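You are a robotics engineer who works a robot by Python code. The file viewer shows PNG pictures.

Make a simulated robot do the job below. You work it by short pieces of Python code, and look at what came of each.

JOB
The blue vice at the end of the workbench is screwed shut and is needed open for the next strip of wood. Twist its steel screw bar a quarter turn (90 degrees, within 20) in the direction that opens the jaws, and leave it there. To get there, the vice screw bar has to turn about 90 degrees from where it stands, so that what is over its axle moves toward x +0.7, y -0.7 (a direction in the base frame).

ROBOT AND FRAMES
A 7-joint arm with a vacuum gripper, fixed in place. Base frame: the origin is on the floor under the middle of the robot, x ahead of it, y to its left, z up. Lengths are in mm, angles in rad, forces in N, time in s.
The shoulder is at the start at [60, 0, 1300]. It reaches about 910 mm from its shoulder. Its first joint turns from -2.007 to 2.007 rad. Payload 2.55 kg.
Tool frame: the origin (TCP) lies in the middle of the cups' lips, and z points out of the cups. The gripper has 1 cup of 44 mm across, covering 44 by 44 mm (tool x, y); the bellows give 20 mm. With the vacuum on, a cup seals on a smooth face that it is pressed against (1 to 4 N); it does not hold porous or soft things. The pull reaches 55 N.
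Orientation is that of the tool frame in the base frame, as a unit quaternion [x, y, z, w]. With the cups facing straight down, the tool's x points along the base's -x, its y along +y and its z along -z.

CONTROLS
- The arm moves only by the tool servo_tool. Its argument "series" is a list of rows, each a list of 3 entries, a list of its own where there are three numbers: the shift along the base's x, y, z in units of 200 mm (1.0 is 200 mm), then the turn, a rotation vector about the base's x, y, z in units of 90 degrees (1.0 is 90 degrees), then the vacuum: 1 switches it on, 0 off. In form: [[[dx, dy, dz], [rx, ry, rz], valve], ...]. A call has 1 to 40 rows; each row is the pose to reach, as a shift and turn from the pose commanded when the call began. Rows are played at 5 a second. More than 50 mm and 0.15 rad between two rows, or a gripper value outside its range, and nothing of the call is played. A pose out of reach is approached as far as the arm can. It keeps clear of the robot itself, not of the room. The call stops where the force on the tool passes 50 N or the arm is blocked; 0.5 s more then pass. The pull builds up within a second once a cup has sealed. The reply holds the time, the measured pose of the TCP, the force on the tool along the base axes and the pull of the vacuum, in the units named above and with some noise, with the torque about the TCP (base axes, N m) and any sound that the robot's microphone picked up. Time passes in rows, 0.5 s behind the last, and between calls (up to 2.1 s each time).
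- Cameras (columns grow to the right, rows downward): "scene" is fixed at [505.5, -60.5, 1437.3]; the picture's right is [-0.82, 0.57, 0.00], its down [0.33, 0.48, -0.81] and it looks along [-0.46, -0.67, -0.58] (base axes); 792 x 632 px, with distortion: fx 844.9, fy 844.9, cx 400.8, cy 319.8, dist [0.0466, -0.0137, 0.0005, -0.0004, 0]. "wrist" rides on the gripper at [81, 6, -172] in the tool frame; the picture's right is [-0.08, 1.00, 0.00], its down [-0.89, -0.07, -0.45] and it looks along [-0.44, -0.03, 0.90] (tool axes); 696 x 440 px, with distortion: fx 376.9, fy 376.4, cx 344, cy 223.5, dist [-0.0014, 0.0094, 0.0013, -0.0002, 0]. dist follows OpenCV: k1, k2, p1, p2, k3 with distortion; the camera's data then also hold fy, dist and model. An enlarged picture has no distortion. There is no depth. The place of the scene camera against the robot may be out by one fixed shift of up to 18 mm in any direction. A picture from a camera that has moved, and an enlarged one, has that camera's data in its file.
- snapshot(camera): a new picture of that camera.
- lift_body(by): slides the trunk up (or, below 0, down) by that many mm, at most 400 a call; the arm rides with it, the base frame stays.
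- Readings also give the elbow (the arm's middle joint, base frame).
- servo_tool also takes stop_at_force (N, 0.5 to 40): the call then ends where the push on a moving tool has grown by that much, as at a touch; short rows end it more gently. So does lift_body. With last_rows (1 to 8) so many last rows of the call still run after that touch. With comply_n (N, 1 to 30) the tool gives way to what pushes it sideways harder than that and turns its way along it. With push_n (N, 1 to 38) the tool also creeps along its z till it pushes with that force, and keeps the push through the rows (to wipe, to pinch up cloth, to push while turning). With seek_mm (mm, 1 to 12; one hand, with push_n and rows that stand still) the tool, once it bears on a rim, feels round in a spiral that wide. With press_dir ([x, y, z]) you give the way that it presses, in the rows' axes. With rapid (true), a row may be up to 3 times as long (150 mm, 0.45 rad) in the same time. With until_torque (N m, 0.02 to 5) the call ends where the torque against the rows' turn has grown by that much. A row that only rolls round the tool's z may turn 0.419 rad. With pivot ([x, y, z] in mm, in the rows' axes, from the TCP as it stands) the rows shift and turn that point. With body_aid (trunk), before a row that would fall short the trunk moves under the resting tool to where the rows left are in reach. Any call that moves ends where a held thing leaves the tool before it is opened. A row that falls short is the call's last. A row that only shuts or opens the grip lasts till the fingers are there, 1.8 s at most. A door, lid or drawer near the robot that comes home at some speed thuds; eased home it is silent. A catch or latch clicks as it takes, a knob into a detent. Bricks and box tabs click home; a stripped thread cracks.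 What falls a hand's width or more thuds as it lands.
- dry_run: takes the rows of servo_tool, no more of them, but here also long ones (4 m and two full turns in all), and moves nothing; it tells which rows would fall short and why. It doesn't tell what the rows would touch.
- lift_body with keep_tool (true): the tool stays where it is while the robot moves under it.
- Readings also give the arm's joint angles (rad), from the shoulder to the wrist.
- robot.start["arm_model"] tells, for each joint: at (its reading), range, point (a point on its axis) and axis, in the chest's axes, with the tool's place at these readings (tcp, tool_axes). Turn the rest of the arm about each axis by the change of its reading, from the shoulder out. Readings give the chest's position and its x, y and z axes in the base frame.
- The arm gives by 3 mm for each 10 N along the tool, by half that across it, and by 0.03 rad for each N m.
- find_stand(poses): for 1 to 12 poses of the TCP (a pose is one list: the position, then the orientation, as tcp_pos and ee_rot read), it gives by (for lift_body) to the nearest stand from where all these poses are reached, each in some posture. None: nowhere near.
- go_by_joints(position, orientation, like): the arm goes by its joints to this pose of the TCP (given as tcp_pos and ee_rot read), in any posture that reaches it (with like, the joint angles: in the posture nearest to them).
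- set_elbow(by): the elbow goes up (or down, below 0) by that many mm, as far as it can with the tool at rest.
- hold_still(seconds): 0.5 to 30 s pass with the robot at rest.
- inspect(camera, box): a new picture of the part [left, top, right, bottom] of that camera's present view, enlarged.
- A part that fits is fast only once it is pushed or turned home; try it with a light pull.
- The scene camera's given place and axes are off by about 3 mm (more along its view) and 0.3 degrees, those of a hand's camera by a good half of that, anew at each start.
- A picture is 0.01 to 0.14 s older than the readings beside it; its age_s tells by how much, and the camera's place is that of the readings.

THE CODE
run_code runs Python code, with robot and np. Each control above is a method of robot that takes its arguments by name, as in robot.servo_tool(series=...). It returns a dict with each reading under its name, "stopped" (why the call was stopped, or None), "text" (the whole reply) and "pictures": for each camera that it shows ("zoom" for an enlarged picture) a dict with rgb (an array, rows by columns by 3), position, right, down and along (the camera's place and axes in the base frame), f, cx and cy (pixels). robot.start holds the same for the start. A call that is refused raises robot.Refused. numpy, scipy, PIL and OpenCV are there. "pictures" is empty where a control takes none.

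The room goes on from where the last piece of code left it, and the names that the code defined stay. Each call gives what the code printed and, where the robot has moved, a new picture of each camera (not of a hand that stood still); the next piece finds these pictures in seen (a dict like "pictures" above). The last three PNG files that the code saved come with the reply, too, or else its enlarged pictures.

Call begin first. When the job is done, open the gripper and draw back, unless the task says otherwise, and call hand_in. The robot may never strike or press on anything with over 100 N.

Request:
begin()

```text
The code runs in /workdir/runs/start0.
time_s: 0.0
tcp_pos: [27.5, -455.2, 1127.1]
ee_rot: [0.0, 1.0, -0.001, 0.0]
wrist_force: [1.2, -0.6, 0.7]
ft_torque: [-0.02, 0.0, 0.0]
pull: 0.1
joint angles: [1.641, 0.473, 0.044, 1.681, 0.0, 0.942, -1.641]
elbow: [47.1, -180.4, 1555.9]
trunk travel left (down, up): [-852.0, 138.0]
chest position: [-0.4, -1.0, 1299.5]
chest axes: [[1.0, 0.0, 0.0008], [0.0, 1.0, 0.0007], [-0.0008, -0.0007, 1.0]]
at 0 s; pictures: scene, wrist
```

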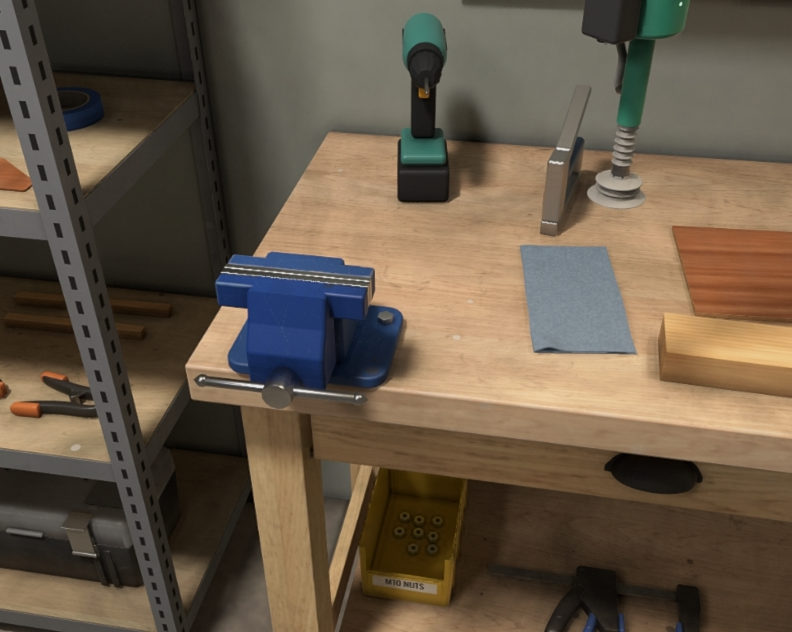

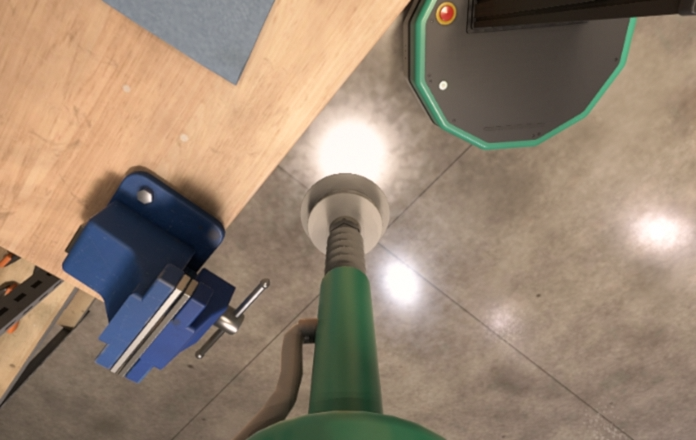

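```python
import json
s=robot.start
for k,v in s.items():
    if k not in('pictures',): print(k, v)
for c,p in s['pictures'].items():
    print(c,{k:(v if k!='rgb' else v.shape) for k,v in p.items()})
r=robot.inspect(camera='scene',box=[170,230,430,440])
z1=r['pictures']['zoom']
print({k:(v if k!='rgb' else v.shape) for k,v in z1.items()})
r=robot.inspect(camera='wrist',box=[140,240,320,390])
z2=r['pictures']['zoom']
print({k:(v if k!='rgb' else v.shape) for k,v in z2.items()})
```

```text
stopped None
text time_s: 0.0
tcp_pos: [27.5, -455.2, 1127.1]
ee_rot: [0.0, 1.0, -0.001, 0.0]
wrist_force: [1.2, -0.6, 0.7]
ft_torque: [-0.02, 0.0, 0.0]
pull: 0.1
joint angles: [1.641, 0.473, 0.044, 1.681, 0.0, 0.942, -1.641]
elbow: [47.1, -180.4, 1555.9]
trunk travel left (down, up): [-852.0, 138.0]
chest position: [-0.4, -1.0, 1299.5]
chest axes: [[1.0, 0.0, 0.0008], [0.0, 1.0, 0.0007], [-0.0008, -0.0007, 1.0]]
time_s 0.0
tcp_pos [27.5, -455.2, 1127.1]
ee_rot [0.0, 1.0, -0.001, 0.0]
wrist_force [1.2, -0.6, 0.7]
ft_torque [-0.02, 0.0, 0.0]
pull 0.1
joint angles [1.641, 0.473, 0.044, 1.681, 0.0, 0.942, -1.641]
elbow [47.1, -180.4, 1555.9]
trunk travel left (down, up) [-852.0, 138.0]
chest position [-0.4, -1.0, 1299.5]
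chest axes [[1.0, 0.0, 0.0008], [0.0, 1.0, 0.0007], [-0.0008, -0.0007, 1.0]]
arm_model {'at': [1.64078, 0.47368, 0.04363, 1.68128, -0.00017, 0.94283, -1.64078], 'range': [[-1.95477, 1.95477], [-0.31416, 2.70526], [-0.45379, 1.65806], [0.03491, 2.56563], [-2.86234, 2.86234], [-2.00713, 0.95993], [-3.00197, 3.00197]], 'point': [[61.0, 0.8, -99.8], [61.1, 0.9, 0.2], [56.2, -70.4, 139.8], [48.7, -178.7, 258.5], [41.5, -281.4, 228.1], [29.2, -455.1, 101.9], [29.1, -455.1, 31.9]], 'axis': [[-0.0008, -0.0007, -1.0], [0.9975, -0.07, -0.0008], [0.9975, -0.07, -0.0008], [0.9975, -0.07, -0.0008], [-0.0571, -0.8076, -0.5869], [0.9976, -0.0699, -0.0009], [-0.0009, -0.0007, -1.0]], 'slides': [False, False, False, False, False, False, False], 'tcp': [28.9, -455.3, -171.1], 'tool_axes': [[-1.0, 0.0, 0.0009], [0.0, 1.0, -0.0007], [-0.0009, -0.0007, -1.0]]}
scene {'position': array([ 505.5,  -60.5, 1437.3]), 'right': array([-0.821 ,  0.5709,  0.    ]), 'down': array([ 0.3334,  0.4795, -0.8118]), 'along': array([-0.4634, -0.6665, -0.584 ]), 'f': 844.9, 'cx': 400.8, 'cy': 319.8, 'fy': 844.9, 'dist': array([ 0.0466, -0.0137,  0.0005, -0.0004,  0.    ]), 'model': 'radial', 'age_s': 0.1, 'rgb': (632, 792, 3)}
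wrist {'position': array([ -53.5, -449.4, 1299.4]), 'right': array([0.0787, 0.9969, 0.001 ]), 'down': array([ 0.8921, -0.071 ,  0.4462]), 'along': array([ 0.445 , -0.0342, -0.8949]), 'f': 376.9, 'cx': 344.0, 'cy': 223.5, 'fy': 376.4, 'dist': array([-0.0014,  0.0094,  0.0013, -0.0002,  0.    ]), 'model': 'radial', 'age_s': 0.097, 'rgb': (440, 696, 3)}
{'position': array([ 505.5,  -60.5, 1437.3]), 'right': array([-0.821 ,  0.5709,  0.    ]), 'down': array([ 0.3334,  0.4795, -0.8118]), 'along': array([-0.4634, -0.6665, -0.584 ]), 'f': 2545.3, 'cx': 698.2, 'cy': 270.5, 'age_s': 0.1, 'rgb': (632, 792, 3)}
{'position': array([ -53.5, -449.4, 1299.4]), 'right': array([0.0787, 0.9969, 0.001 ]), 'down': array([ 0.8921, -0.071 ,  0.4462]), 'along': array([ 0.445 , -0.0342, -0.8949]), 'f': 1106.7, 'cx': 682.4, 'cy': -48.2, 'age_s': 0.097, 'rgb': (441, 696, 3)}
at 0 s; pictures: 002_zoom.png, 003_zoom.png
```

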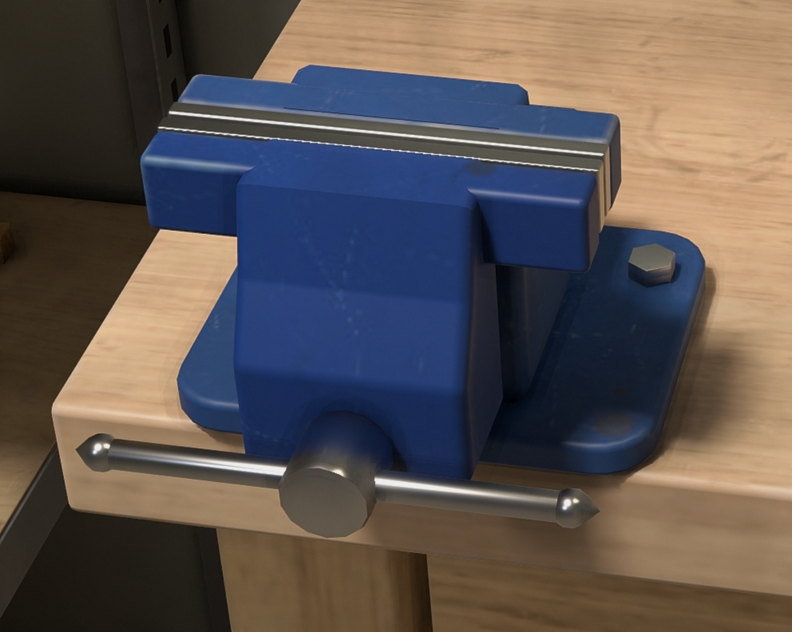

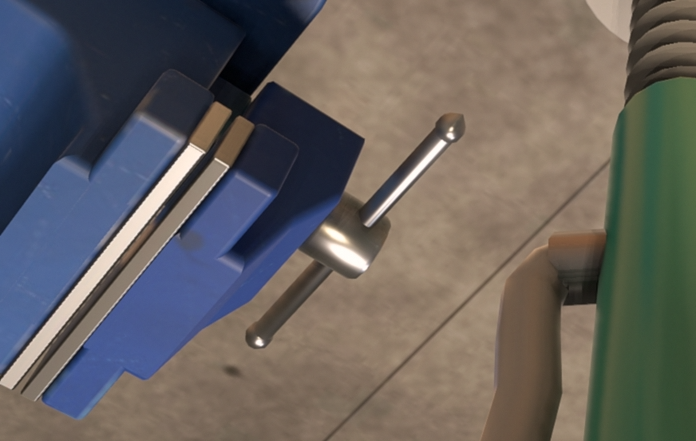

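```python
def ray(p,u,v):
    x=(u-p['cx'])/p['f']; y=(v-p['cy'])/p.get('fy',p['f'])
    if 'dist' in p:
        import cv2
        K=np.array([[p['f'],0,p['cx']],[0,p['fy'],p['cy']],[0,0,1]])
        x,y=cv2.undistortPoints(np.array([[[u,v]]],float),K,np.array(p['dist']))[0,0]
    d=np.array(p['along'])+x*np.array(p['right'])+y*np.array(p['down'])
    return np.array(p['position'],float),d/np.linalg.norm(d)
def tri(*rs):
    A=np.zeros((3,3));b=np.zeros(3)
    for o,d in rs:
        M=np.eye(3)-np.outer(d,d);A+=M;b+=M@o
    X=np.linalg.solve(A,b)
    return X,[round(float(np.linalg.norm(np.cross(X-o,d))),1) for o,d in rs]
def proj(p,X):
    d=np.array(X)-p['position']
    z=d@p['along']
    return np.array([p['cx']+p['f']*(d@p['right'])/z,p['cy']+p.get('fy',p['f'])*(d@p['down'])/z])
np.set_printoptions(precision=2,suppress=True)
R_,e=tri(ray(z1,574,508),ray(z2,450,127));print(R_,e)
L_,e=tri(ray(z1,97,452),ray(z2,259,336));print(L_,e)
print((R_+L_)/2,R_-L_,np.linalg.norm(R_-L_))
print(tri(ray(z1,604,153),ray(z2,192,144)))
print(tri(ray(z1,653,260),ray(robot.start['pictures']['wrist'],145,196)))
```

```text
[ 202.64 -563.42  927.72] [0.9, 0.9]
[ 310.32 -670.32  927.39] [0.3, 0.3]
[ 256.48 -616.87  927.55] [-107.69  106.9     0.33] 151.7386153951343
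(array([ 149.82, -624.68, 1004.03]), [1.0, 1.0])
(array([  90.77, -686.28,  902.44]), [0.5, 0.5])
at 0 s; pictures: none, as the robot has not moved
```

```python
r=robot.inspect(camera='scene',box=[500,0,780,220]); z3=r['pictures']['zoom']
print({k:(v if k!='rgb' else v.shape) for k,v in z3.items()})
r=robot.inspect(camera='wrist',box=[0,160,300,440]); z4=r['pictures']['zoom']
print({k:(v if k!='rgb' else v.shape) for k,v in z4.items()})
tcp=np.array(s['tcp_pos'])
for dz in [0,20,50,100,150]:
    print(dz,proj(z3,tcp+[0,0,dz]))
print((tcp-z3['position'])@z3['along']/z3['f'])
```

```text
{'position': array([ 505.5,  -60.5, 1437.3]), 'right': array([-0.82,  0.57,  0.  ]), 'down': array([ 0.33,  0.48, -0.81]), 'along': array([-0.46, -0.67, -0.58]), 'f': 2412.8, 'cx': -281.7, 'cy': 911.2, 'age_s': 0.1, 'rgb': (632, 792, 3)}
{'position': array([ -53.5, -449.4, 1299.4]), 'right': array([0.08, 1.  , 0.  ]), 'down': array([ 0.89, -0.07,  0.45]), 'along': array([ 0.45, -0.03, -0.89]), 'f': 593.4, 'cx': 559.7, 'cy': 100.1, 'age_s': 0.097, 'rgb': (441, 696, 3)}
0 [323.93 560.36]
20 [334.75 494.2 ]
50 [351.72 390.4 ]
100 [382.17 204.11]
150 [415.7   -1.01]
0.275915761770557
at 0 s; pictures: 004_zoom.png, 005_zoom.png
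```

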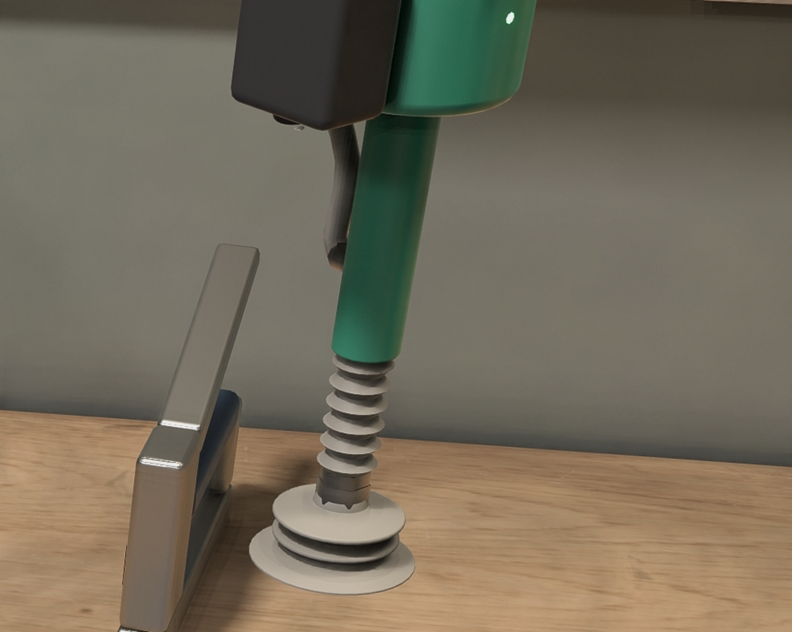

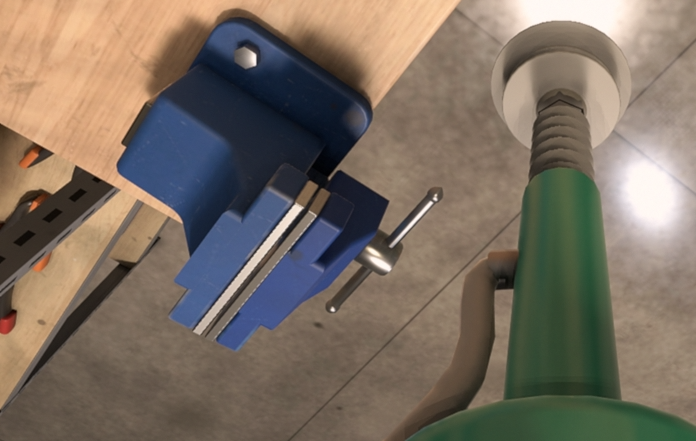

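```python
from scipy.spatial.transform import Rotation as Rot
from PIL import Image
C=(R_+L_)/2
u=(L_-R_);u[2]=0;u/=np.linalg.norm(u)
n=np.array([-u[1],u[0],0]);zz=np.array([0,0,1.])
print(u,n)
cmd={'p':np.array(s['tcp_pos']),'R':Rot.from_quat(s['ee_rot'])}
def show(r):
    print({k:r[k] for k in ['time_s','tcp_pos','ee_rot','wrist_force','ft_torque','joint angles','elbow','stopped'] if k in r})
def rows_to(poses,valve=0):
    return [[list((p-cmd['p'])/200),list((R*cmd['R'].inv()).as_rotvec()/(np.pi/2)),valve] for p,R in poses]
def interp(p,R,step=30,astep=0.1):
    dp=p-cmd['p'];rv=(R*cmd['R'].inv()).as_rotvec()
    N=int(max(1,np.ceil(np.linalg.norm(dp)/step),np.ceil(np.linalg.norm(rv)/astep)))
    return [(cmd['p']+dp*i/N,Rot.from_rotvec(rv*i/N)*cmd['R']) for i in range(1,N+1)]
def play(poses,**kw):
    r=robot.servo_tool(series=rows_to(poses),**kw)
    if r['stopped'] is None:
        cmd['p'],cmd['R']=poses[-1]
    else:
        cmd['p'],cmd['R']=np.array(r['tcp_pos']),Rot.from_quat(r['ee_rot'])
    return r
Rdown=Rot.from_matrix(np.array([n,np.cross(-zz,n),-zz]).T)
P=C+n*50+zz*170
poses=interp(P,Rdown)
print(len(poses))
d=robot.dry_run(series=rows_to(poses));print(d['text'])
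```

```text
[ 0.71 -0.7   0.  ] [0.7  0.71 0.  ]
24
would fall short: row 6, 7, 8, 9, 10, 11, 12, 13, 14, 15, 16, 17, 18, 19, 20, 21, 22, 23, 24 (row 6: joint 6 at its end (1 is at the shoulder); short by 7.0 mm and 0.052 rad; no clear posture reaches the last pose from here; it does with the tool turned by [-0.192, -0.192, 0.0] rad about the base axes; with body_aid the robot looks for a place from which the rows are in reach)
at 0 s; pictures: scene, wrist
```

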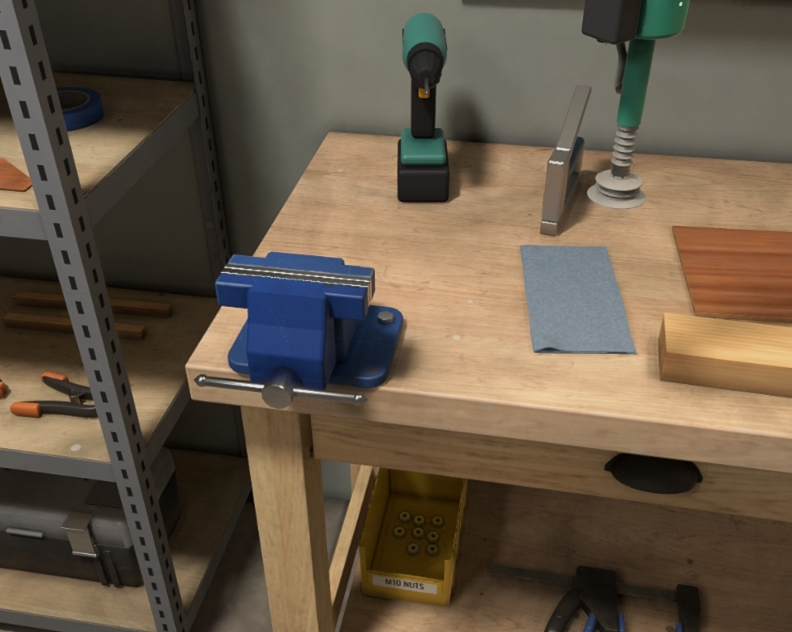

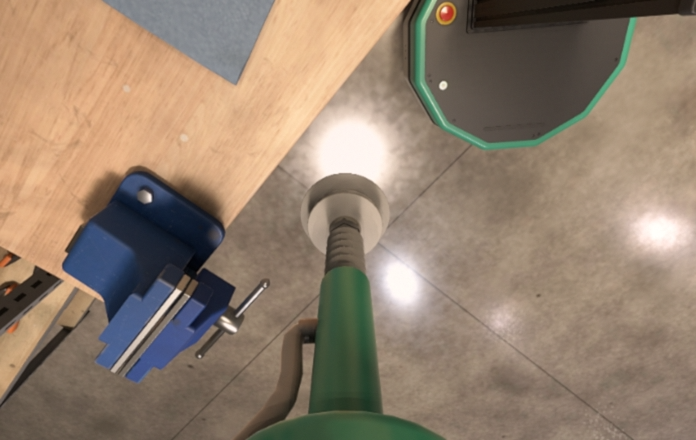

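```python
def pose(p,R): return list(map(float,p))+list(map(float,R.as_quat()))
tests={'view':(P,Rdown),'overL':(C+u*60+zz*40,Rdown),'lowL':(C+u*40-zz*50,Rdown),'top':(C+zz*60,Rdown)}
for k,(p,R) in tests.items():
    try:
        r=robot.find_stand(poses=[pose(p,R)]);print(k,r['text'])
    except Exception as e: print(k,e)
am=s['arm_model']
def fk(q,chest_z=1299.5,allp=False):
    Rm=np.eye(3);t=np.zeros(3);pts=[]
    for i in range(7):
        a=np.array(am['axis'][i]);a/=np.linalg.norm(a);p=np.array(am['point'][i])
        pts.append(Rm@p+t)
        Ri=Rot.from_rotvec(a*(q[i]-am['at'][i])).as_matrix()
        t=Rm@(p-Ri@p)+t;Rm=Rm@Ri
    off=np.array([-0.4,-1,chest_z])
    T=Rm@np.array(am['tcp'])+t+off;Rt=Rm@np.array(am['tool_axes']).T
    return (T,Rt,np.array(pts)+off) if allp else (T,Rt)
from scipy.optimize import least_squares
rg=np.array(am['range'])
def ik(p,R,cz,q0=None):
    q0=np.array(am['at']) if q0 is None else np.array(q0)
    def f(q):
        T,Rt=fk(q,cz)
        return np.r_[T-p,300*(Rot.from_matrix(Rt)*R.inv()).as_rotvec(),0.05*(q-q0)]
    o=least_squares(f,np.clip(q0,rg[:,0]+1e-3,rg[:,1]-1e-3),bounds=(rg[:,0],rg[:,1]))
    return o.x,np.linalg.norm(o.fun[:6])
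for cz in [1300,1430]:
    for k,(p,R) in tests.items():
        print(cz,k,*ik(p,R,cz))
```

```text
view by: None
overL by: None
lowL by: None
top by: None
1300 view [ 1.19  1.02 -0.22  1.25  0.    0.96  1.16] 47.724216612702755
1300 overL [ 1.22  1.46 -0.22  0.77  0.    0.96  1.13] 63.54021466851759
1300 lowL [ 1.24  1.68 -0.22  0.59  0.    0.96  1.12] 52.30261630989399
1300 top [ 1.26  1.32 -0.22  0.98  0.    0.96  1.09] 35.56502030349071
1430 view [ 1.19  1.34 -0.22  1.    0.    0.96  1.16] 21.606554516484618
1430 overL [ 1.22  1.81 -0.22  0.44  0.    0.96  1.13] 69.35472654356063
1430 lowL [ 1.24  1.99 -0.22  0.34  0.    0.88  1.12] 79.45973011768575
1430 top [ 1.26  1.69 -0.22  0.63  0.    0.96  1.09] 30.842263749515862
at 0 s; pictures: scene, wrist
```

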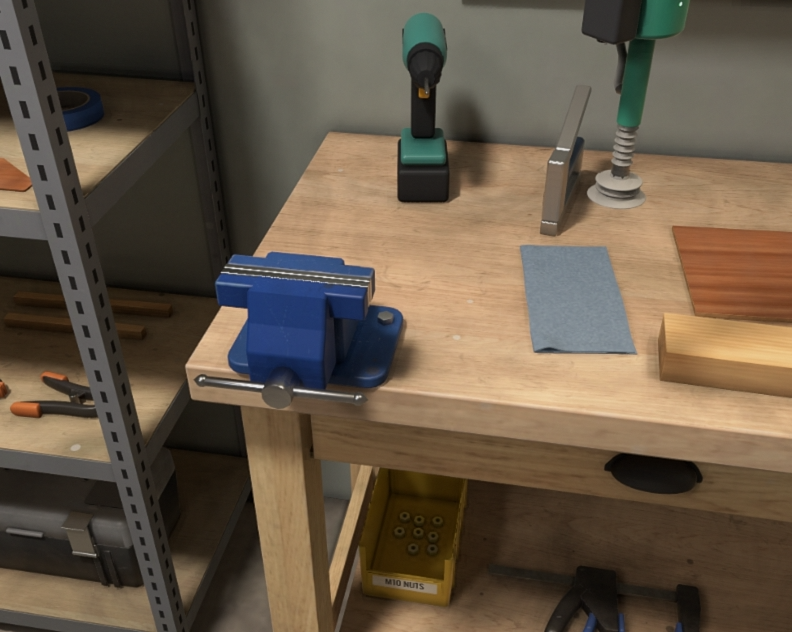

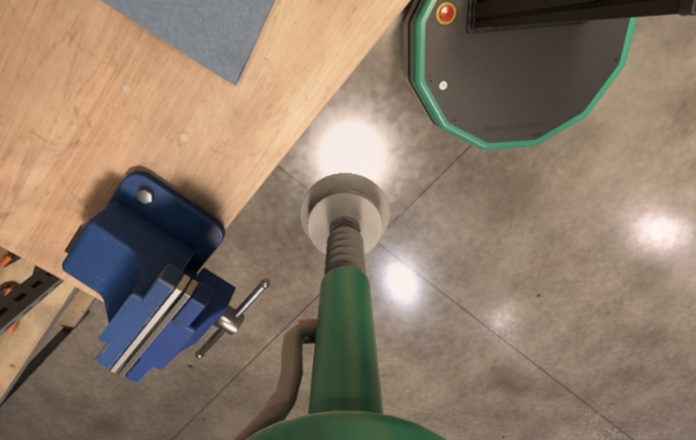

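```python
def V(a,b,c): return C+a*u+b*n+c*zz
def toV(X): d=np.array(X)-C; return np.array([d@u,d@n,d[2]])
def Rtool(phi,psi=0,roll=0):
    # phi: lean so that tool points toward -n ; psi: points toward +u
    R=Rot.from_rotvec(-u*np.radians(phi))*Rdown
    a=R.as_matrix()[:,2]
    R2=Rot.from_rotvec(n*np.radians(psi))
    if (R2.apply(-zz))@u*psi<0: R2=R2.inv()
    return R2*R*Rot.from_rotvec([0,0,np.radians(roll)])
print(Rtool(30).as_matrix()[:,2]@np.array([u,n,zz]).T, Rtool(30,20).as_matrix()[:,2]@np.array([u,n,zz]).T)
w0=s['pictures']['wrist']
print('jaw corner',toV(tri(ray(z1,604,153),ray(z2,192,144))[0]))
X,e=tri(ray(z1,593,193),ray(z2,297,150));print('front jaw top corner',toV(X),e)
X,e=tri(ray(z1,473,478),ray(z2,364,138));print('body bottom corner',toV(X),e)
X,e=tri(ray(z1,653,260),ray(z4,246,55));print('bolt',toV(X),e)
def onz(p,a,b,z):
    o,d=ray(p,a,b);return o+d*(z-o[2])/d[2]
sc0=s['pictures']['scene']
X,e=tri(ray(sc0,457,337),ray(w0,184,138));print('spot',X,toV(X),e)
X,e=tri(ray(sc0,635,353),ray(w0,237,84));print('paper',X,toV(X),e)
zb=X[2]
for a,b in [(53,410),(792,490)]: print('edge',toV(onz(z1,a,b,zb)))
for a,b in [(372,130),(458,0)]: print('edge w',toV(onz(z4,a,b,zb)))
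```

```text
[ 0.   -0.5  -0.87] [ 0.3  -0.5  -0.81]
jaw corner [-70.19 -80.69  76.48]
front jaw top corner [-77.78 -54.02  73.38] [6.8, 6.8]
body bottom corner [-38.75 -21.37 -11.71] [0.4, 0.4]
bolt [ -68.64 -167.1   -26.08] [0.3, 0.3]
spot [  33.3  -633.13  882.56] [-146.93 -168.77  -45.  ] [0.8, 0.8]
paper [ -40.37 -506.58  937.56] [-288.37 -130.86   10.01] [44.0, 44.0]
edge [90.72 -5.43 10.01]
edge [-142.14   -7.59   10.01]
edge w [-97.99 -67.59  10.01]
edge w [-212.88  -76.8    10.01]
at 0 s; pictures: none, as the robot has not moved
```

```python
zb=882.5
for a,b in [(53,410),(792,490)]: print('edge',toV(onz(z1,a,b,zb)))
for a,b in [(372,130),(458,0)]: print('edge w',toV(onz(z4,a,b,zb)))
for a,b in [(0,125),(115,185)]: print('end w',toV(onz(z4,a,b,zb)))
for cz in [1300,1200,1400]:
  for phi,psi in [(30,0),(40,0),(30,15),(45,0),(55,0),(30,30)]:
    out=[]
    for p in [V(60,0,50),V(60,0,0),V(55,0,-40),V(26,0,-60)]:
        q,e=ik(p,Rtool(phi,psi),cz,[1.2,1.2,0,1.2,0,0.5,1.1]);out.append((round(e,1),round(q[5],2),round(q[3],2)))
    print(cz,phi,psi,[tuple(map(float,o)) for o in out])
```

```text
edge [124.43 -68.86 -45.05]
edge [-134.08  -71.26  -45.05]
edge w [-61.47 -62.73 -45.05]
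edge w [-193.84  -73.35  -45.05]
end w [ 127.04 -292.56  -45.05]
end w [ 124.19 -199.67  -45.05]
1300 30 0 [(29.9, 0.96, 0.76), (30.0, 0.96, 0.62), (30.4, 0.96, 0.51), (14.3, 0.96, 0.52)]
1300 40 0 [(29.8, 0.96, 0.8), (30.5, 0.96, 0.66), (31.3, 0.96, 0.55), (16.2, 0.96, 0.58)]
1300 30 15 [(0.0, 0.71, 0.9), (0.0, 0.69, 0.79), (0.0, 0.67, 0.71), (0.0, 0.57, 0.8)]
1300 45 0 [(32.7, 0.96, 0.84), (33.5, 0.96, 0.7), (34.3, 0.96, 0.58), (20.2, 0.96, 0.63)]
1300 55 0 [(45.6, 0.96, 0.93), (46.3, 0.96, 0.78), (47.0, 0.96, 0.67), (35.8, 0.96, 0.74)]
1300 30 30 [(0.0, 0.42, 0.64), (0.0, 0.42, 0.41), (0.0, 0.42, 0.23), (0.0, 0.41, 0.04)]
1200 30 0 [(40.3, 0.96, 0.97), (33.5, 0.96, 0.87), (27.5, 0.96, 0.8), (10.5, 0.96, 0.84)]
1200 40 0 [(38.5, 0.96, 1.02), (32.7, 0.96, 0.92), (27.5, 0.96, 0.85), (12.0, 0.96, 0.91)]
1200 30 15 [(0.0, 0.81, 1.0), (0.0, 0.75, 0.96), (0.0, 0.7, 0.95), (0.0, 0.6, 1.06)]
1200 45 0 [(40.4, 0.96, 1.05), (35.3, 0.96, 0.96), (30.6, 0.96, 0.89), (16.2, 0.96, 0.95)]
1200 55 0 [(51.1, 0.96, 1.13), (47.3, 0.96, 1.04), (43.8, 0.96, 0.97), (32.8, 0.96, 1.06)]
1200 30 30 [(0.0, 0.44, 1.1), (0.0, 0.43, 0.87), (0.0, 0.42, 0.67), (0.0, 0.4, 0.5)]
1400 30 0 [(35.2, 0.96, 0.46), (46.4, 0.94, 0.34), (55.0, 0.87, 0.34), (41.6, 0.86, 0.34)]
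1400 40 0 [(35.9, 0.96, 0.5), (47.7, 0.96, 0.34), (57.4, 0.9, 0.34), (44.7, 0.89, 0.34)]
1400 30 15 [(0.0, 0.7, 0.62), (6.1, 0.76, 0.34), (16.2, 0.69, 0.34), (3.1, 0.68, 0.34)]
1400 45 0 [(38.8, 0.96, 0.53), (50.3, 0.96, 0.37), (60.5, 0.92, 0.34), (48.2, 0.92, 0.34)]
1400 55 0 [(50.7, 0.96, 0.62), (60.6, 0.96, 0.45), (70.3, 0.96, 0.36), (59.1, 0.96, 0.37)]
1400 30 30 [(0.0, 0.43, 0.21), (0.0, 0.45, 0.04), (0.0, 0.44, 0.03), (0.0, 0.38, 0.03)]
at 0 s; pictures: none, as the robot has not moved
```

```python
def plane(p,a,b):
    o,d1=ray(p,*a);_,d2=ray(p,*b);N=np.cross(d1,d2);return o,N/np.linalg.norm(N)
o1,N1=plane(sc0,(20,0),(172,632));o2,N2=plane(z4,(0,255),(100,185));o3,N3=plane(sc0,(190,0),(237,400))
print(N1,N2,N3)
for o,N in[(o1,N1),(o3,N3)]:
    xy=np.linalg.solve(np.array([N[:2],N2[:2]]),[N@o-N[2]*900,N2@o2-N2[2]*900]);print(xy,toV(np.r_[xy,900]))
R1=Rtool(20,20)
for cz in [1300,1250]:
  for p in [V(20,40,150),V(75,0,50),V(75,0,0),V(60,0,-50),V(26,0,-60)]:
    print(cz,*ik(p,R1,cz,[1.2,1.2,0,1.2,0,0.5,1.1]))
P=V(20,40,150)
poses=interp(P,R1)
d=robot.dry_run(series=rows_to(poses));print(len(poses),d['text'])
```

```text
[ 0.98 -0.2   0.01] [0.88 0.48 0.07] [ 0.93 -0.37  0.03]
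[  307.71 -1053.41] [ 343.91 -273.71  -27.55]
[ 202.09 -859.7 ] [ 132.48 -210.65  -27.55]
1300 [ 1.1   0.86 -0.02  1.38 -0.46  0.53  1.67] 2.807939913361019e-05
1300 [ 1.13  1.32 -0.09  0.91 -0.38  0.59  1.56] 1.6836491088171284e-05
1300 [ 1.13  1.45 -0.09  0.81 -0.4   0.56  1.58] 1.9692084327670095e-05
1300 [ 1.14  1.51 -0.05  0.8  -0.46  0.48  1.64] 2.4112145605846006e-05
1300 [ 1.16  1.33  0.14  0.93 -0.61  0.35  1.78] 5.007890222649896e-05
1250 [ 1.1   0.8  -0.07  1.39 -0.39  0.62  1.59] 2.095352445136237e-05
1250 [ 1.13  1.22 -0.11  0.97 -0.35  0.65  1.52] 1.4418772265307877e-05
1250 [ 1.13  1.32 -0.09  0.91 -0.38  0.59  1.56] 1.6836491088171284e-05
1250 [ 1.14  1.36 -0.04  0.93 -0.45  0.49  1.63] 2.3258477881289438e-05
1250 [ 1.16  1.2   0.11  1.06 -0.57  0.37  1.75] 4.50658911323433e-05
25 every row is in reach
at 0 s; pictures: scene, wrist
```

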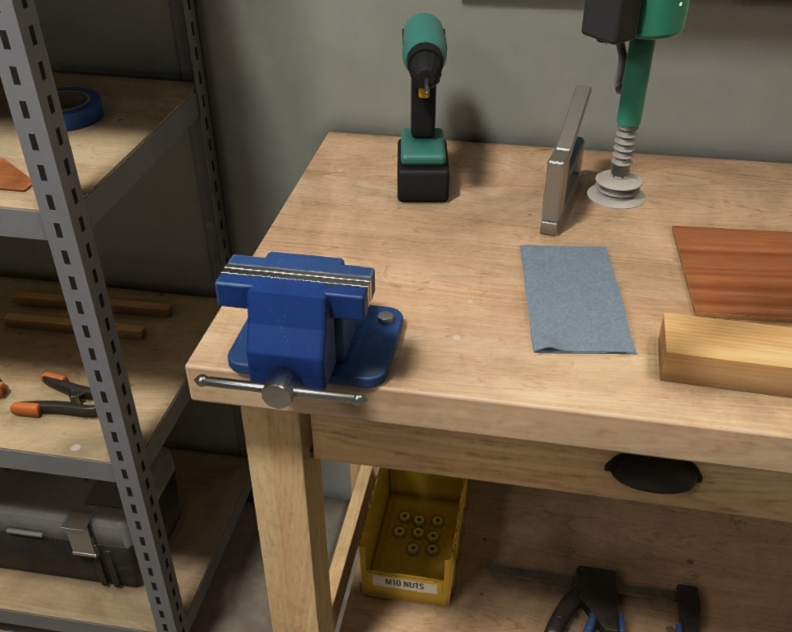

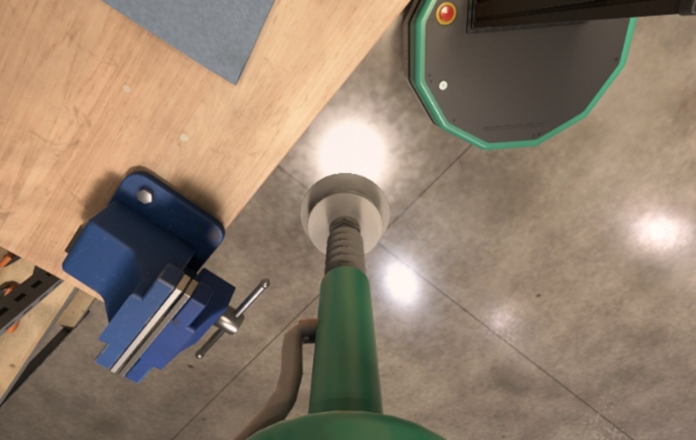

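```python
r=play(poses);show(r)
print(toV(r['tcp_pos']))
```

```text
{'time_s': 5.5, 'tcp_pos': [299.9, -604.4, 1077.4], 'ee_rot': [0.906, 0.345, -0.092, 0.225], 'wrist_force': [0.0, -0.7, 0.4], 'ft_torque': [-0.02, 0.0, 0.0], 'joint angles': [1.1, 0.801, 0.096, 1.314, -0.456, 0.538, 1.662], 'elbow': [178.3, -230.1, 1478.9], 'stopped': None}
[ 22.03  39.44 149.85]
at 6 s; pictures: scene, wrist
```

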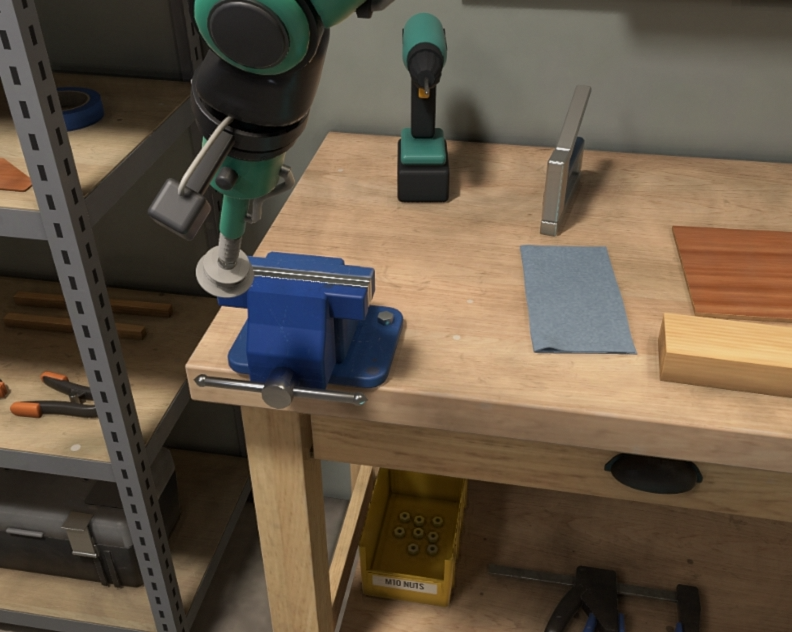

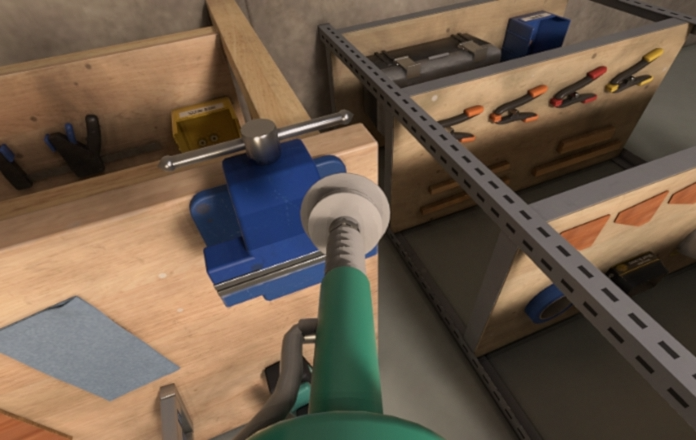

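```python
w1=seen['wrist']
r=robot.inspect(camera='wrist',box=[150,80,370,220]); z5=r['pictures']['zoom']
print(proj(z5,R_),proj(z5,L_),proj(z5,C))
o4,N4=plane(w1,(330,35),(690,385))
xy=np.linalg.solve(np.array([N1[:2],N4[:2]]),[N1@o1-N1[2]*900,N4@o4-N4[2]*900]);print(N4,xy,toV(np.r_[xy,900]))
xy=np.linalg.solve(np.array([N2[:2],N4[:2]]),[N2@o2-N2[2]*900,N4@o4-N4[2]*900]);print(N4,xy,toV(np.r_[xy,900]))
```

```text
[ 42.86 269.14] [602.25 114.15] [336.52 187.77]
[-1.    0.08 -0.01] [ 330.89 -941.06] [ 281.21 -177.65  -27.55]
[-1.    0.08 -0.01] [  320.12 -1076.18] [ 368.76 -281.13  -27.55]
at 6 s; pictures: 017_zoom.png
```

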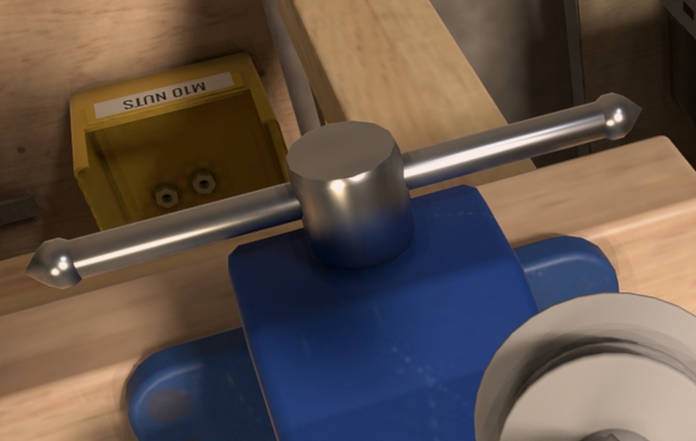

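```python
R2,e=tri(ray(z1,574,508),ray(z2,450,127),ray(z5,56,264));print(toV(R2),e)
L2,e=tri(ray(z1,97,452),ray(z2,259,336),ray(z5,616,116));print(toV(L2),e)
R3,e=tri(ray(z2,450,127),ray(z5,56,264));print(toV(R3),e)
L3,e=tri(ray(z2,259,336),ray(z5,616,116));print(toV(L3),e)
H,e=tri(ray(z1,325,502),ray(z5,341,150));print('hub face',toV(H),e)
print('bar dia',33*((C-z5['position'])@z5['along'])/z5['f'],'hub',110*((C-z5['position'])@z5['along'])/z5['f'])
C=(R2+L2)/2;print(C)
R1=Rtool(12,18)
for p in [V(75,0,50),V(75,0,0),V(60,0,-50)]:
    print(*ik(p,R1,r.get('chest position',[0,0,1300])[2],[1.2,1.2,0,1.2,0,0.5,1.1]))
poses=interp(V(76,3,45),R1,step=15)
d=robot.dry_run(series=rows_to(poses));print(len(poses),d['text'])
if 'every row' in d['text']:
    r=play(poses);show(r);print(toV(r['tcp_pos']),r['chest position'])
```

```text
[-74.43  -0.37  -1.09] [2.0, 0.7, 1.7]
[77.55 -0.59 -0.41] [1.6, 1.0, 2.4]
[-73.15  -0.04  -1.41] [0.6, 0.6]
[78.66 -0.54 -0.53] [1.6, 1.6]
hub face [ 2.77  5.05 -6.85] [1.9, 1.9]
bar dia 8.741066329612003 hub 29.13688776537334
[ 257.24 -618.3   926.81]
[ 1.19  1.44 -0.16  0.73 -0.1   0.77  1.26] 3.5473605147967534e-05
[ 1.19  1.59 -0.17  0.6  -0.1   0.75  1.26] 6.261821109566092e-05
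[ 1.2   1.64 -0.15  0.63 -0.11  0.65  1.27] 5.0924397559306163e-05
9 every row is in reach
{'time_s': 8.4, 'tcp_pos': [315.4, -672.2, 972.7], 'ee_rot': [0.913, 0.363, -0.037, 0.183], 'wrist_force': [-0.5, 0.8, -0.4], 'ft_torque': [0.02, 0.03, -0.02], 'joint angles': [1.18, 1.414, -0.08, 0.663, -0.108, 0.777, 1.267], 'elbow': [180.0, -293.9, 1325.4], 'stopped': None}
[79.24  2.72 45.89] [0.2, -1.9, 1298.7]
at 8 s; pictures: scene, wrist
```

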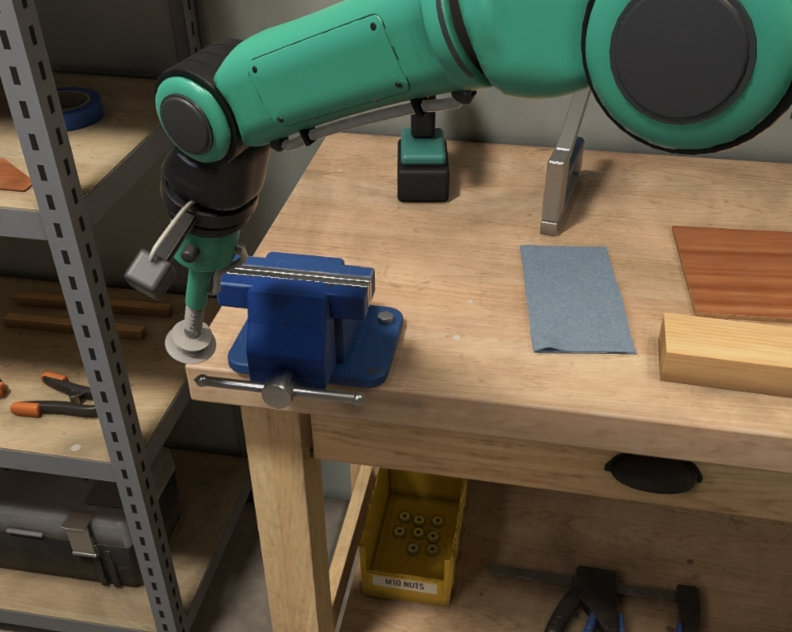

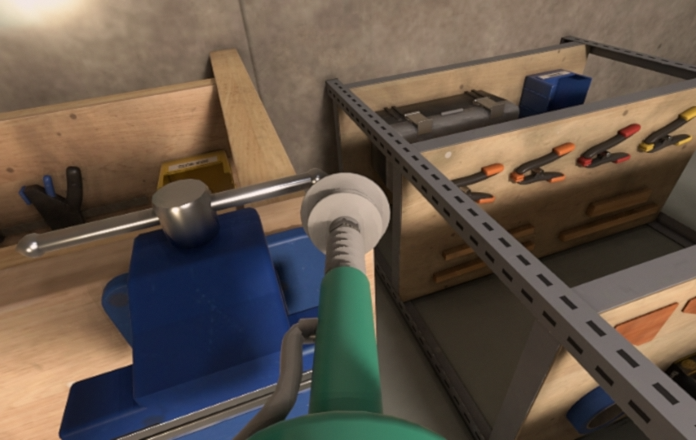

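```python
r=robot.lift_body(by=-60,keep_tool=True);show(r);print(toV(r['tcp_pos']))
def sync(r):
    cmd['p'],cmd['R']=np.array(r['tcp_pos']),Rot.from_quat(r['ee_rot'])
B=np.array([u,n,zz])
def rep(r):
    Rm=Rot.from_quat(r['ee_rot'])
    print('t',r['time_s'],'V',toV(r['tcp_pos']),'a',B@Rm.as_matrix()[:,2],'F',B@np.array(r['wrist_force']),'T',B@np.array(r['ft_torque']),r['stopped'],r.get('sound'))
sync(r)
r=play(interp(V(80,-1,25),R1,step=8));rep(r)
sync(r)
r=play(interp(V(80,-1,4),R1,step=2),stop_at_force=4);rep(r);print(r['text'])
```

```text
{'time_s': 10.1, 'tcp_pos': [314.5, -672.3, 973.1], 'ee_rot': [0.913, 0.363, -0.037, 0.183], 'wrist_force': [-0.3, 0.8, 0.2], 'ft_torque': [-0.01, 0.01, -0.02], 'joint angles': [1.178, 1.276, -0.059, 0.719, -0.103, 0.838, 1.258], 'elbow': [176.2, -286.6, 1307.0], 'stopped': None}
[78.67  2.02 46.29]
t 11.2 V [79.94 -0.81 27.09] a [ 0.31 -0.21 -0.93] F [-0.14 -0.28  1.1 ] T [ 0.01 -0.01  0.01] None None
t 14.0 V [78.59 -1.59  1.19] a [ 0.3  -0.21 -0.93] F [1.14 1.27 1.6 ] T [ 0.    0.07 -0.01] None None
time_s: 14.0
tcp_pos: [311.9, -674.8, 928.0]
ee_rot: [0.913, 0.364, -0.036, 0.181]
wrist_force: [1.7, 0.1, 1.6]
ft_torque: [0.05, 0.05, -0.01]
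pull: 0.0
joint angles: [1.183, 1.407, -0.068, 0.616, -0.101, 0.826, 1.255]
elbow: [177.8, -292.0, 1267.8]
joints allow a turn about the tool's z of: [1.745, -4.189]
trunk travel left (down, up): [-792.0, 198.0]
chest position: [-0.1, -1.8, 1241.5]
chest axes: [[1.0, 0.0001, -0.0004], [-0.0001, 1.0, 0.0013], [0.0004, -0.0013, 1.0]]
at 14 s; pictures: scene, wrist
```

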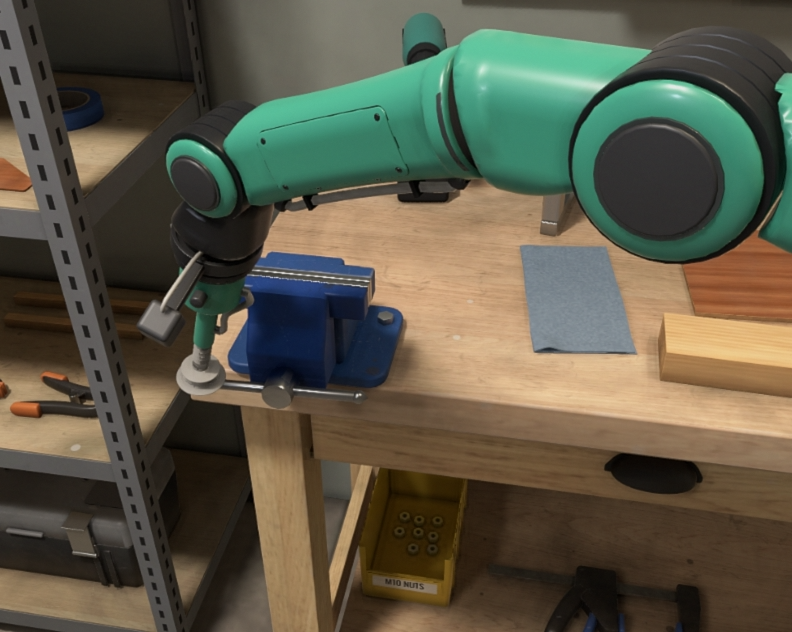

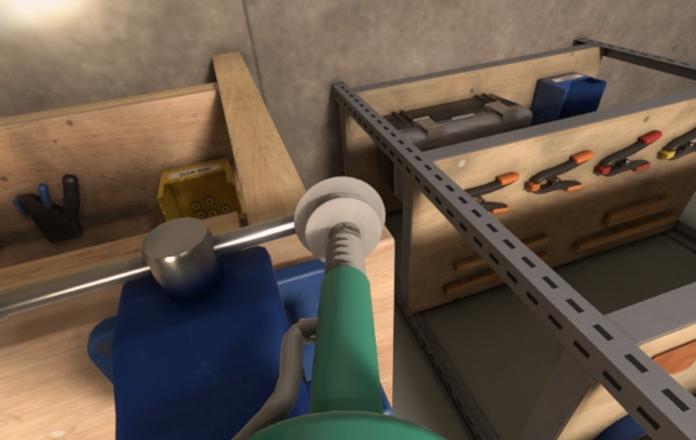

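```python
r=robot.inspect(camera='scene',box=[150,290,410,500]); z6=r['pictures']['zoom']
def ang(p,a,b,ref=None):
    o,d=ray(p,a,b);ref=np.array(C) if ref is None else ref
    X=o+d*((ref-o)@n)/(d@n);v=B@(X-ref);return v,np.degrees(np.arctan2(v[2],-v[0])),np.hypot(v[0],v[2])
print(ang(z1,574,508),ang(z1,97,452))
print(proj(z6,R2),proj(z6,L2))
r=robot.inspect(camera='wrist',box=[200,130,440,290]); z7=r['pictures']['zoom']
```

```text
(array([-78. ,   0. ,  -0.2]), np.float64(-0.14529290297988182), np.float64(78.0044582579786)) (array([74.41, -0.  , -0.09]), np.float64(-179.92880808293214), np.float64(74.41303218868605))
[627.64 327.53] [151.61 269.74]
at 14 s; pictures: 025_zoom.png, 026_zoom.png
```

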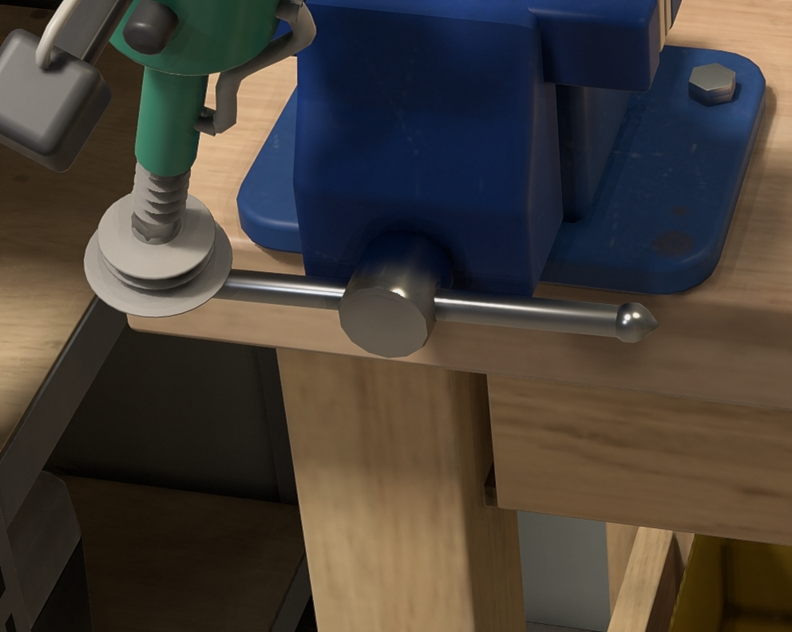

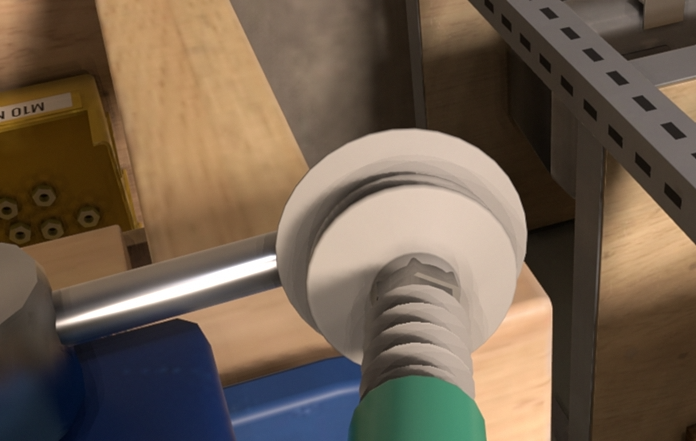

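```python
Cs=C-1.8*u-0.15*zz
print(ang(z6,633,322,Cs))
def arcL(th,rr=58):
    t=np.radians(th)
    # rim contact point on upper side of the bar + offset to cup centre
    return V(rr*np.cos(t)+4.4*np.sin(t)+21,-1,-rr*np.sin(t)+4.4*np.cos(t)+2)
for th in [10,15,20,25]:
    r=play(interp(arcL(th),R1,step=2),stop_at_force=15);rep(r)
    if r['stopped']:break
r=robot.inspect(camera='scene',box=[150,290,410,500]); z6=r['pictures']['zoom']
```

```text
(array([-75.86,  -0.  ,   2.17]), np.float64(1.6371493481335886), np.float64(75.89380391550092))
t 15.4 V [78.32  0.68 -6.71] a [ 0.3  -0.21 -0.93] F [0.92 0.63 1.  ] T [0.   0.04 0.03] None None
t 16.4 V [ 76.62   0.12 -11.61] a [ 0.3  -0.21 -0.93] F [1.49 0.49 2.4 ] T [0.   0.06 0.  ] None None
t 17.5 V [ 76.82  -1.65 -15.91] a [ 0.3  -0.21 -0.93] F [1.28 1.13 2.1 ] T [ 0.    0.03 -0.02] None None
t 18.5 V [ 74.42  -0.79 -21.41] a [ 0.3  -0.21 -0.93] F [1.63 0.63 1.9 ] T [0.03 0.01 0.  ] None None
at 19 s; pictures: scene, wrist, 031_zoom.png
```

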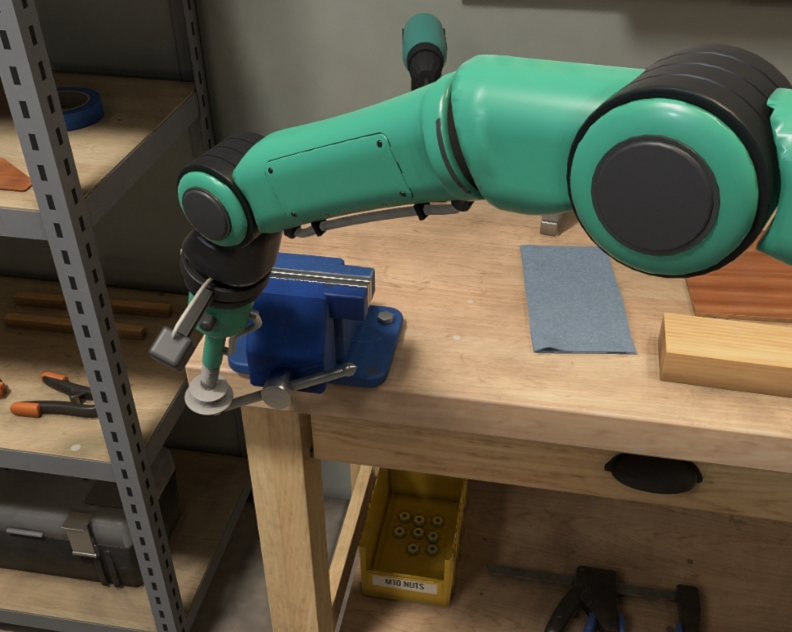

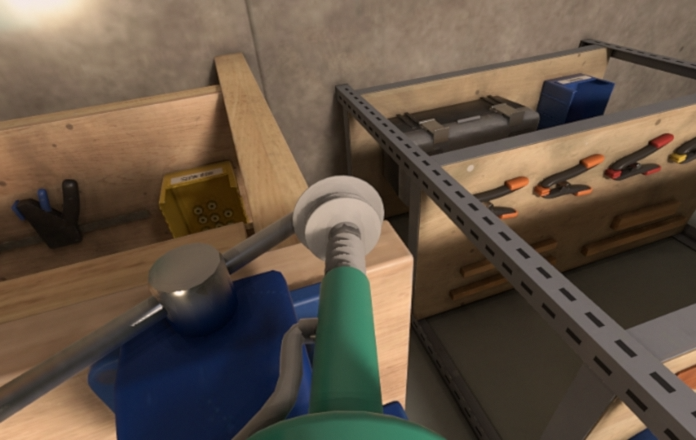

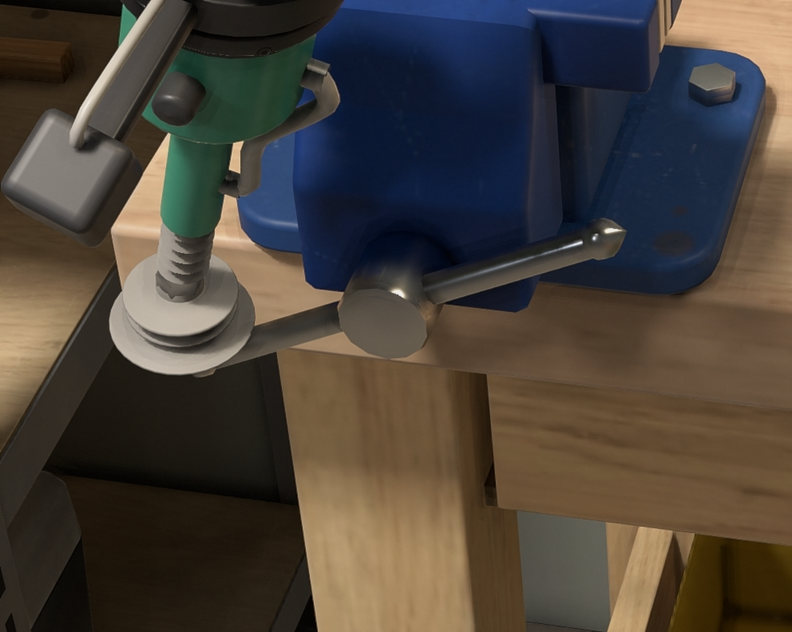

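```python
print(ang(z6,604,239,Cs))
for th in [30,35,40,45,50]:
    r=play(interp(arcL(th),R1,step=2),stop_at_force=10);rep(r)
    if r['stopped']:break
show(r)
r=robot.inspect(camera='scene',box=[150,290,410,500]); z6=r['pictures']['zoom']
```

```text
(array([-67.99,  -0.  ,  33.42]), np.float64(26.17699194988018), np.float64(75.76354959185551))
t 19.6 V [ 71.52  -0.15 -24.61] a [ 0.3  -0.21 -0.93] F [0.29 0.71 2.  ] T [0.01 0.08 0.01] None None
t 20.7 V [ 69.61  -1.2  -29.71] a [ 0.3  -0.21 -0.93] F [0.92 0.07 0.8 ] T [-0.01  0.05 -0.01] None None
t 21.8 V [ 65.79  -1.05 -34.11] a [ 0.3  -0.21 -0.93] F [0.36 1.63 2.2 ] T [0.01 0.02 0.  ] None None
t 22.8 V [ 62.97  -0.75 -37.71] a [ 0.3  -0.21 -0.93] F [1.77 0.63 1.8 ] T [ 0.01  0.04 -0.03] None None
t 23.8 V [ 60.     0.39 -39.81] a [ 0.29 -0.21 -0.93] F [1.35 0.63 0.8 ] T [ 0.    0.01 -0.03] None None
{'time_s': 23.8, 'tcp_pos': [300.1, -660.3, 887.0], 'ee_rot': [0.913, 0.364, -0.037, 0.179], 'wrist_force': [1.4, -0.5, 0.8], 'ft_torque': [0.01, 0.01, -0.03], 'joint angles': [1.197, 1.353, 0.019, 0.733, -0.112, 0.675, 1.262], 'elbow': [175.3, -293.0, 1271.2], 'stopped': None}
at 24 s; pictures: scene, wrist, 038_zoom.png
```

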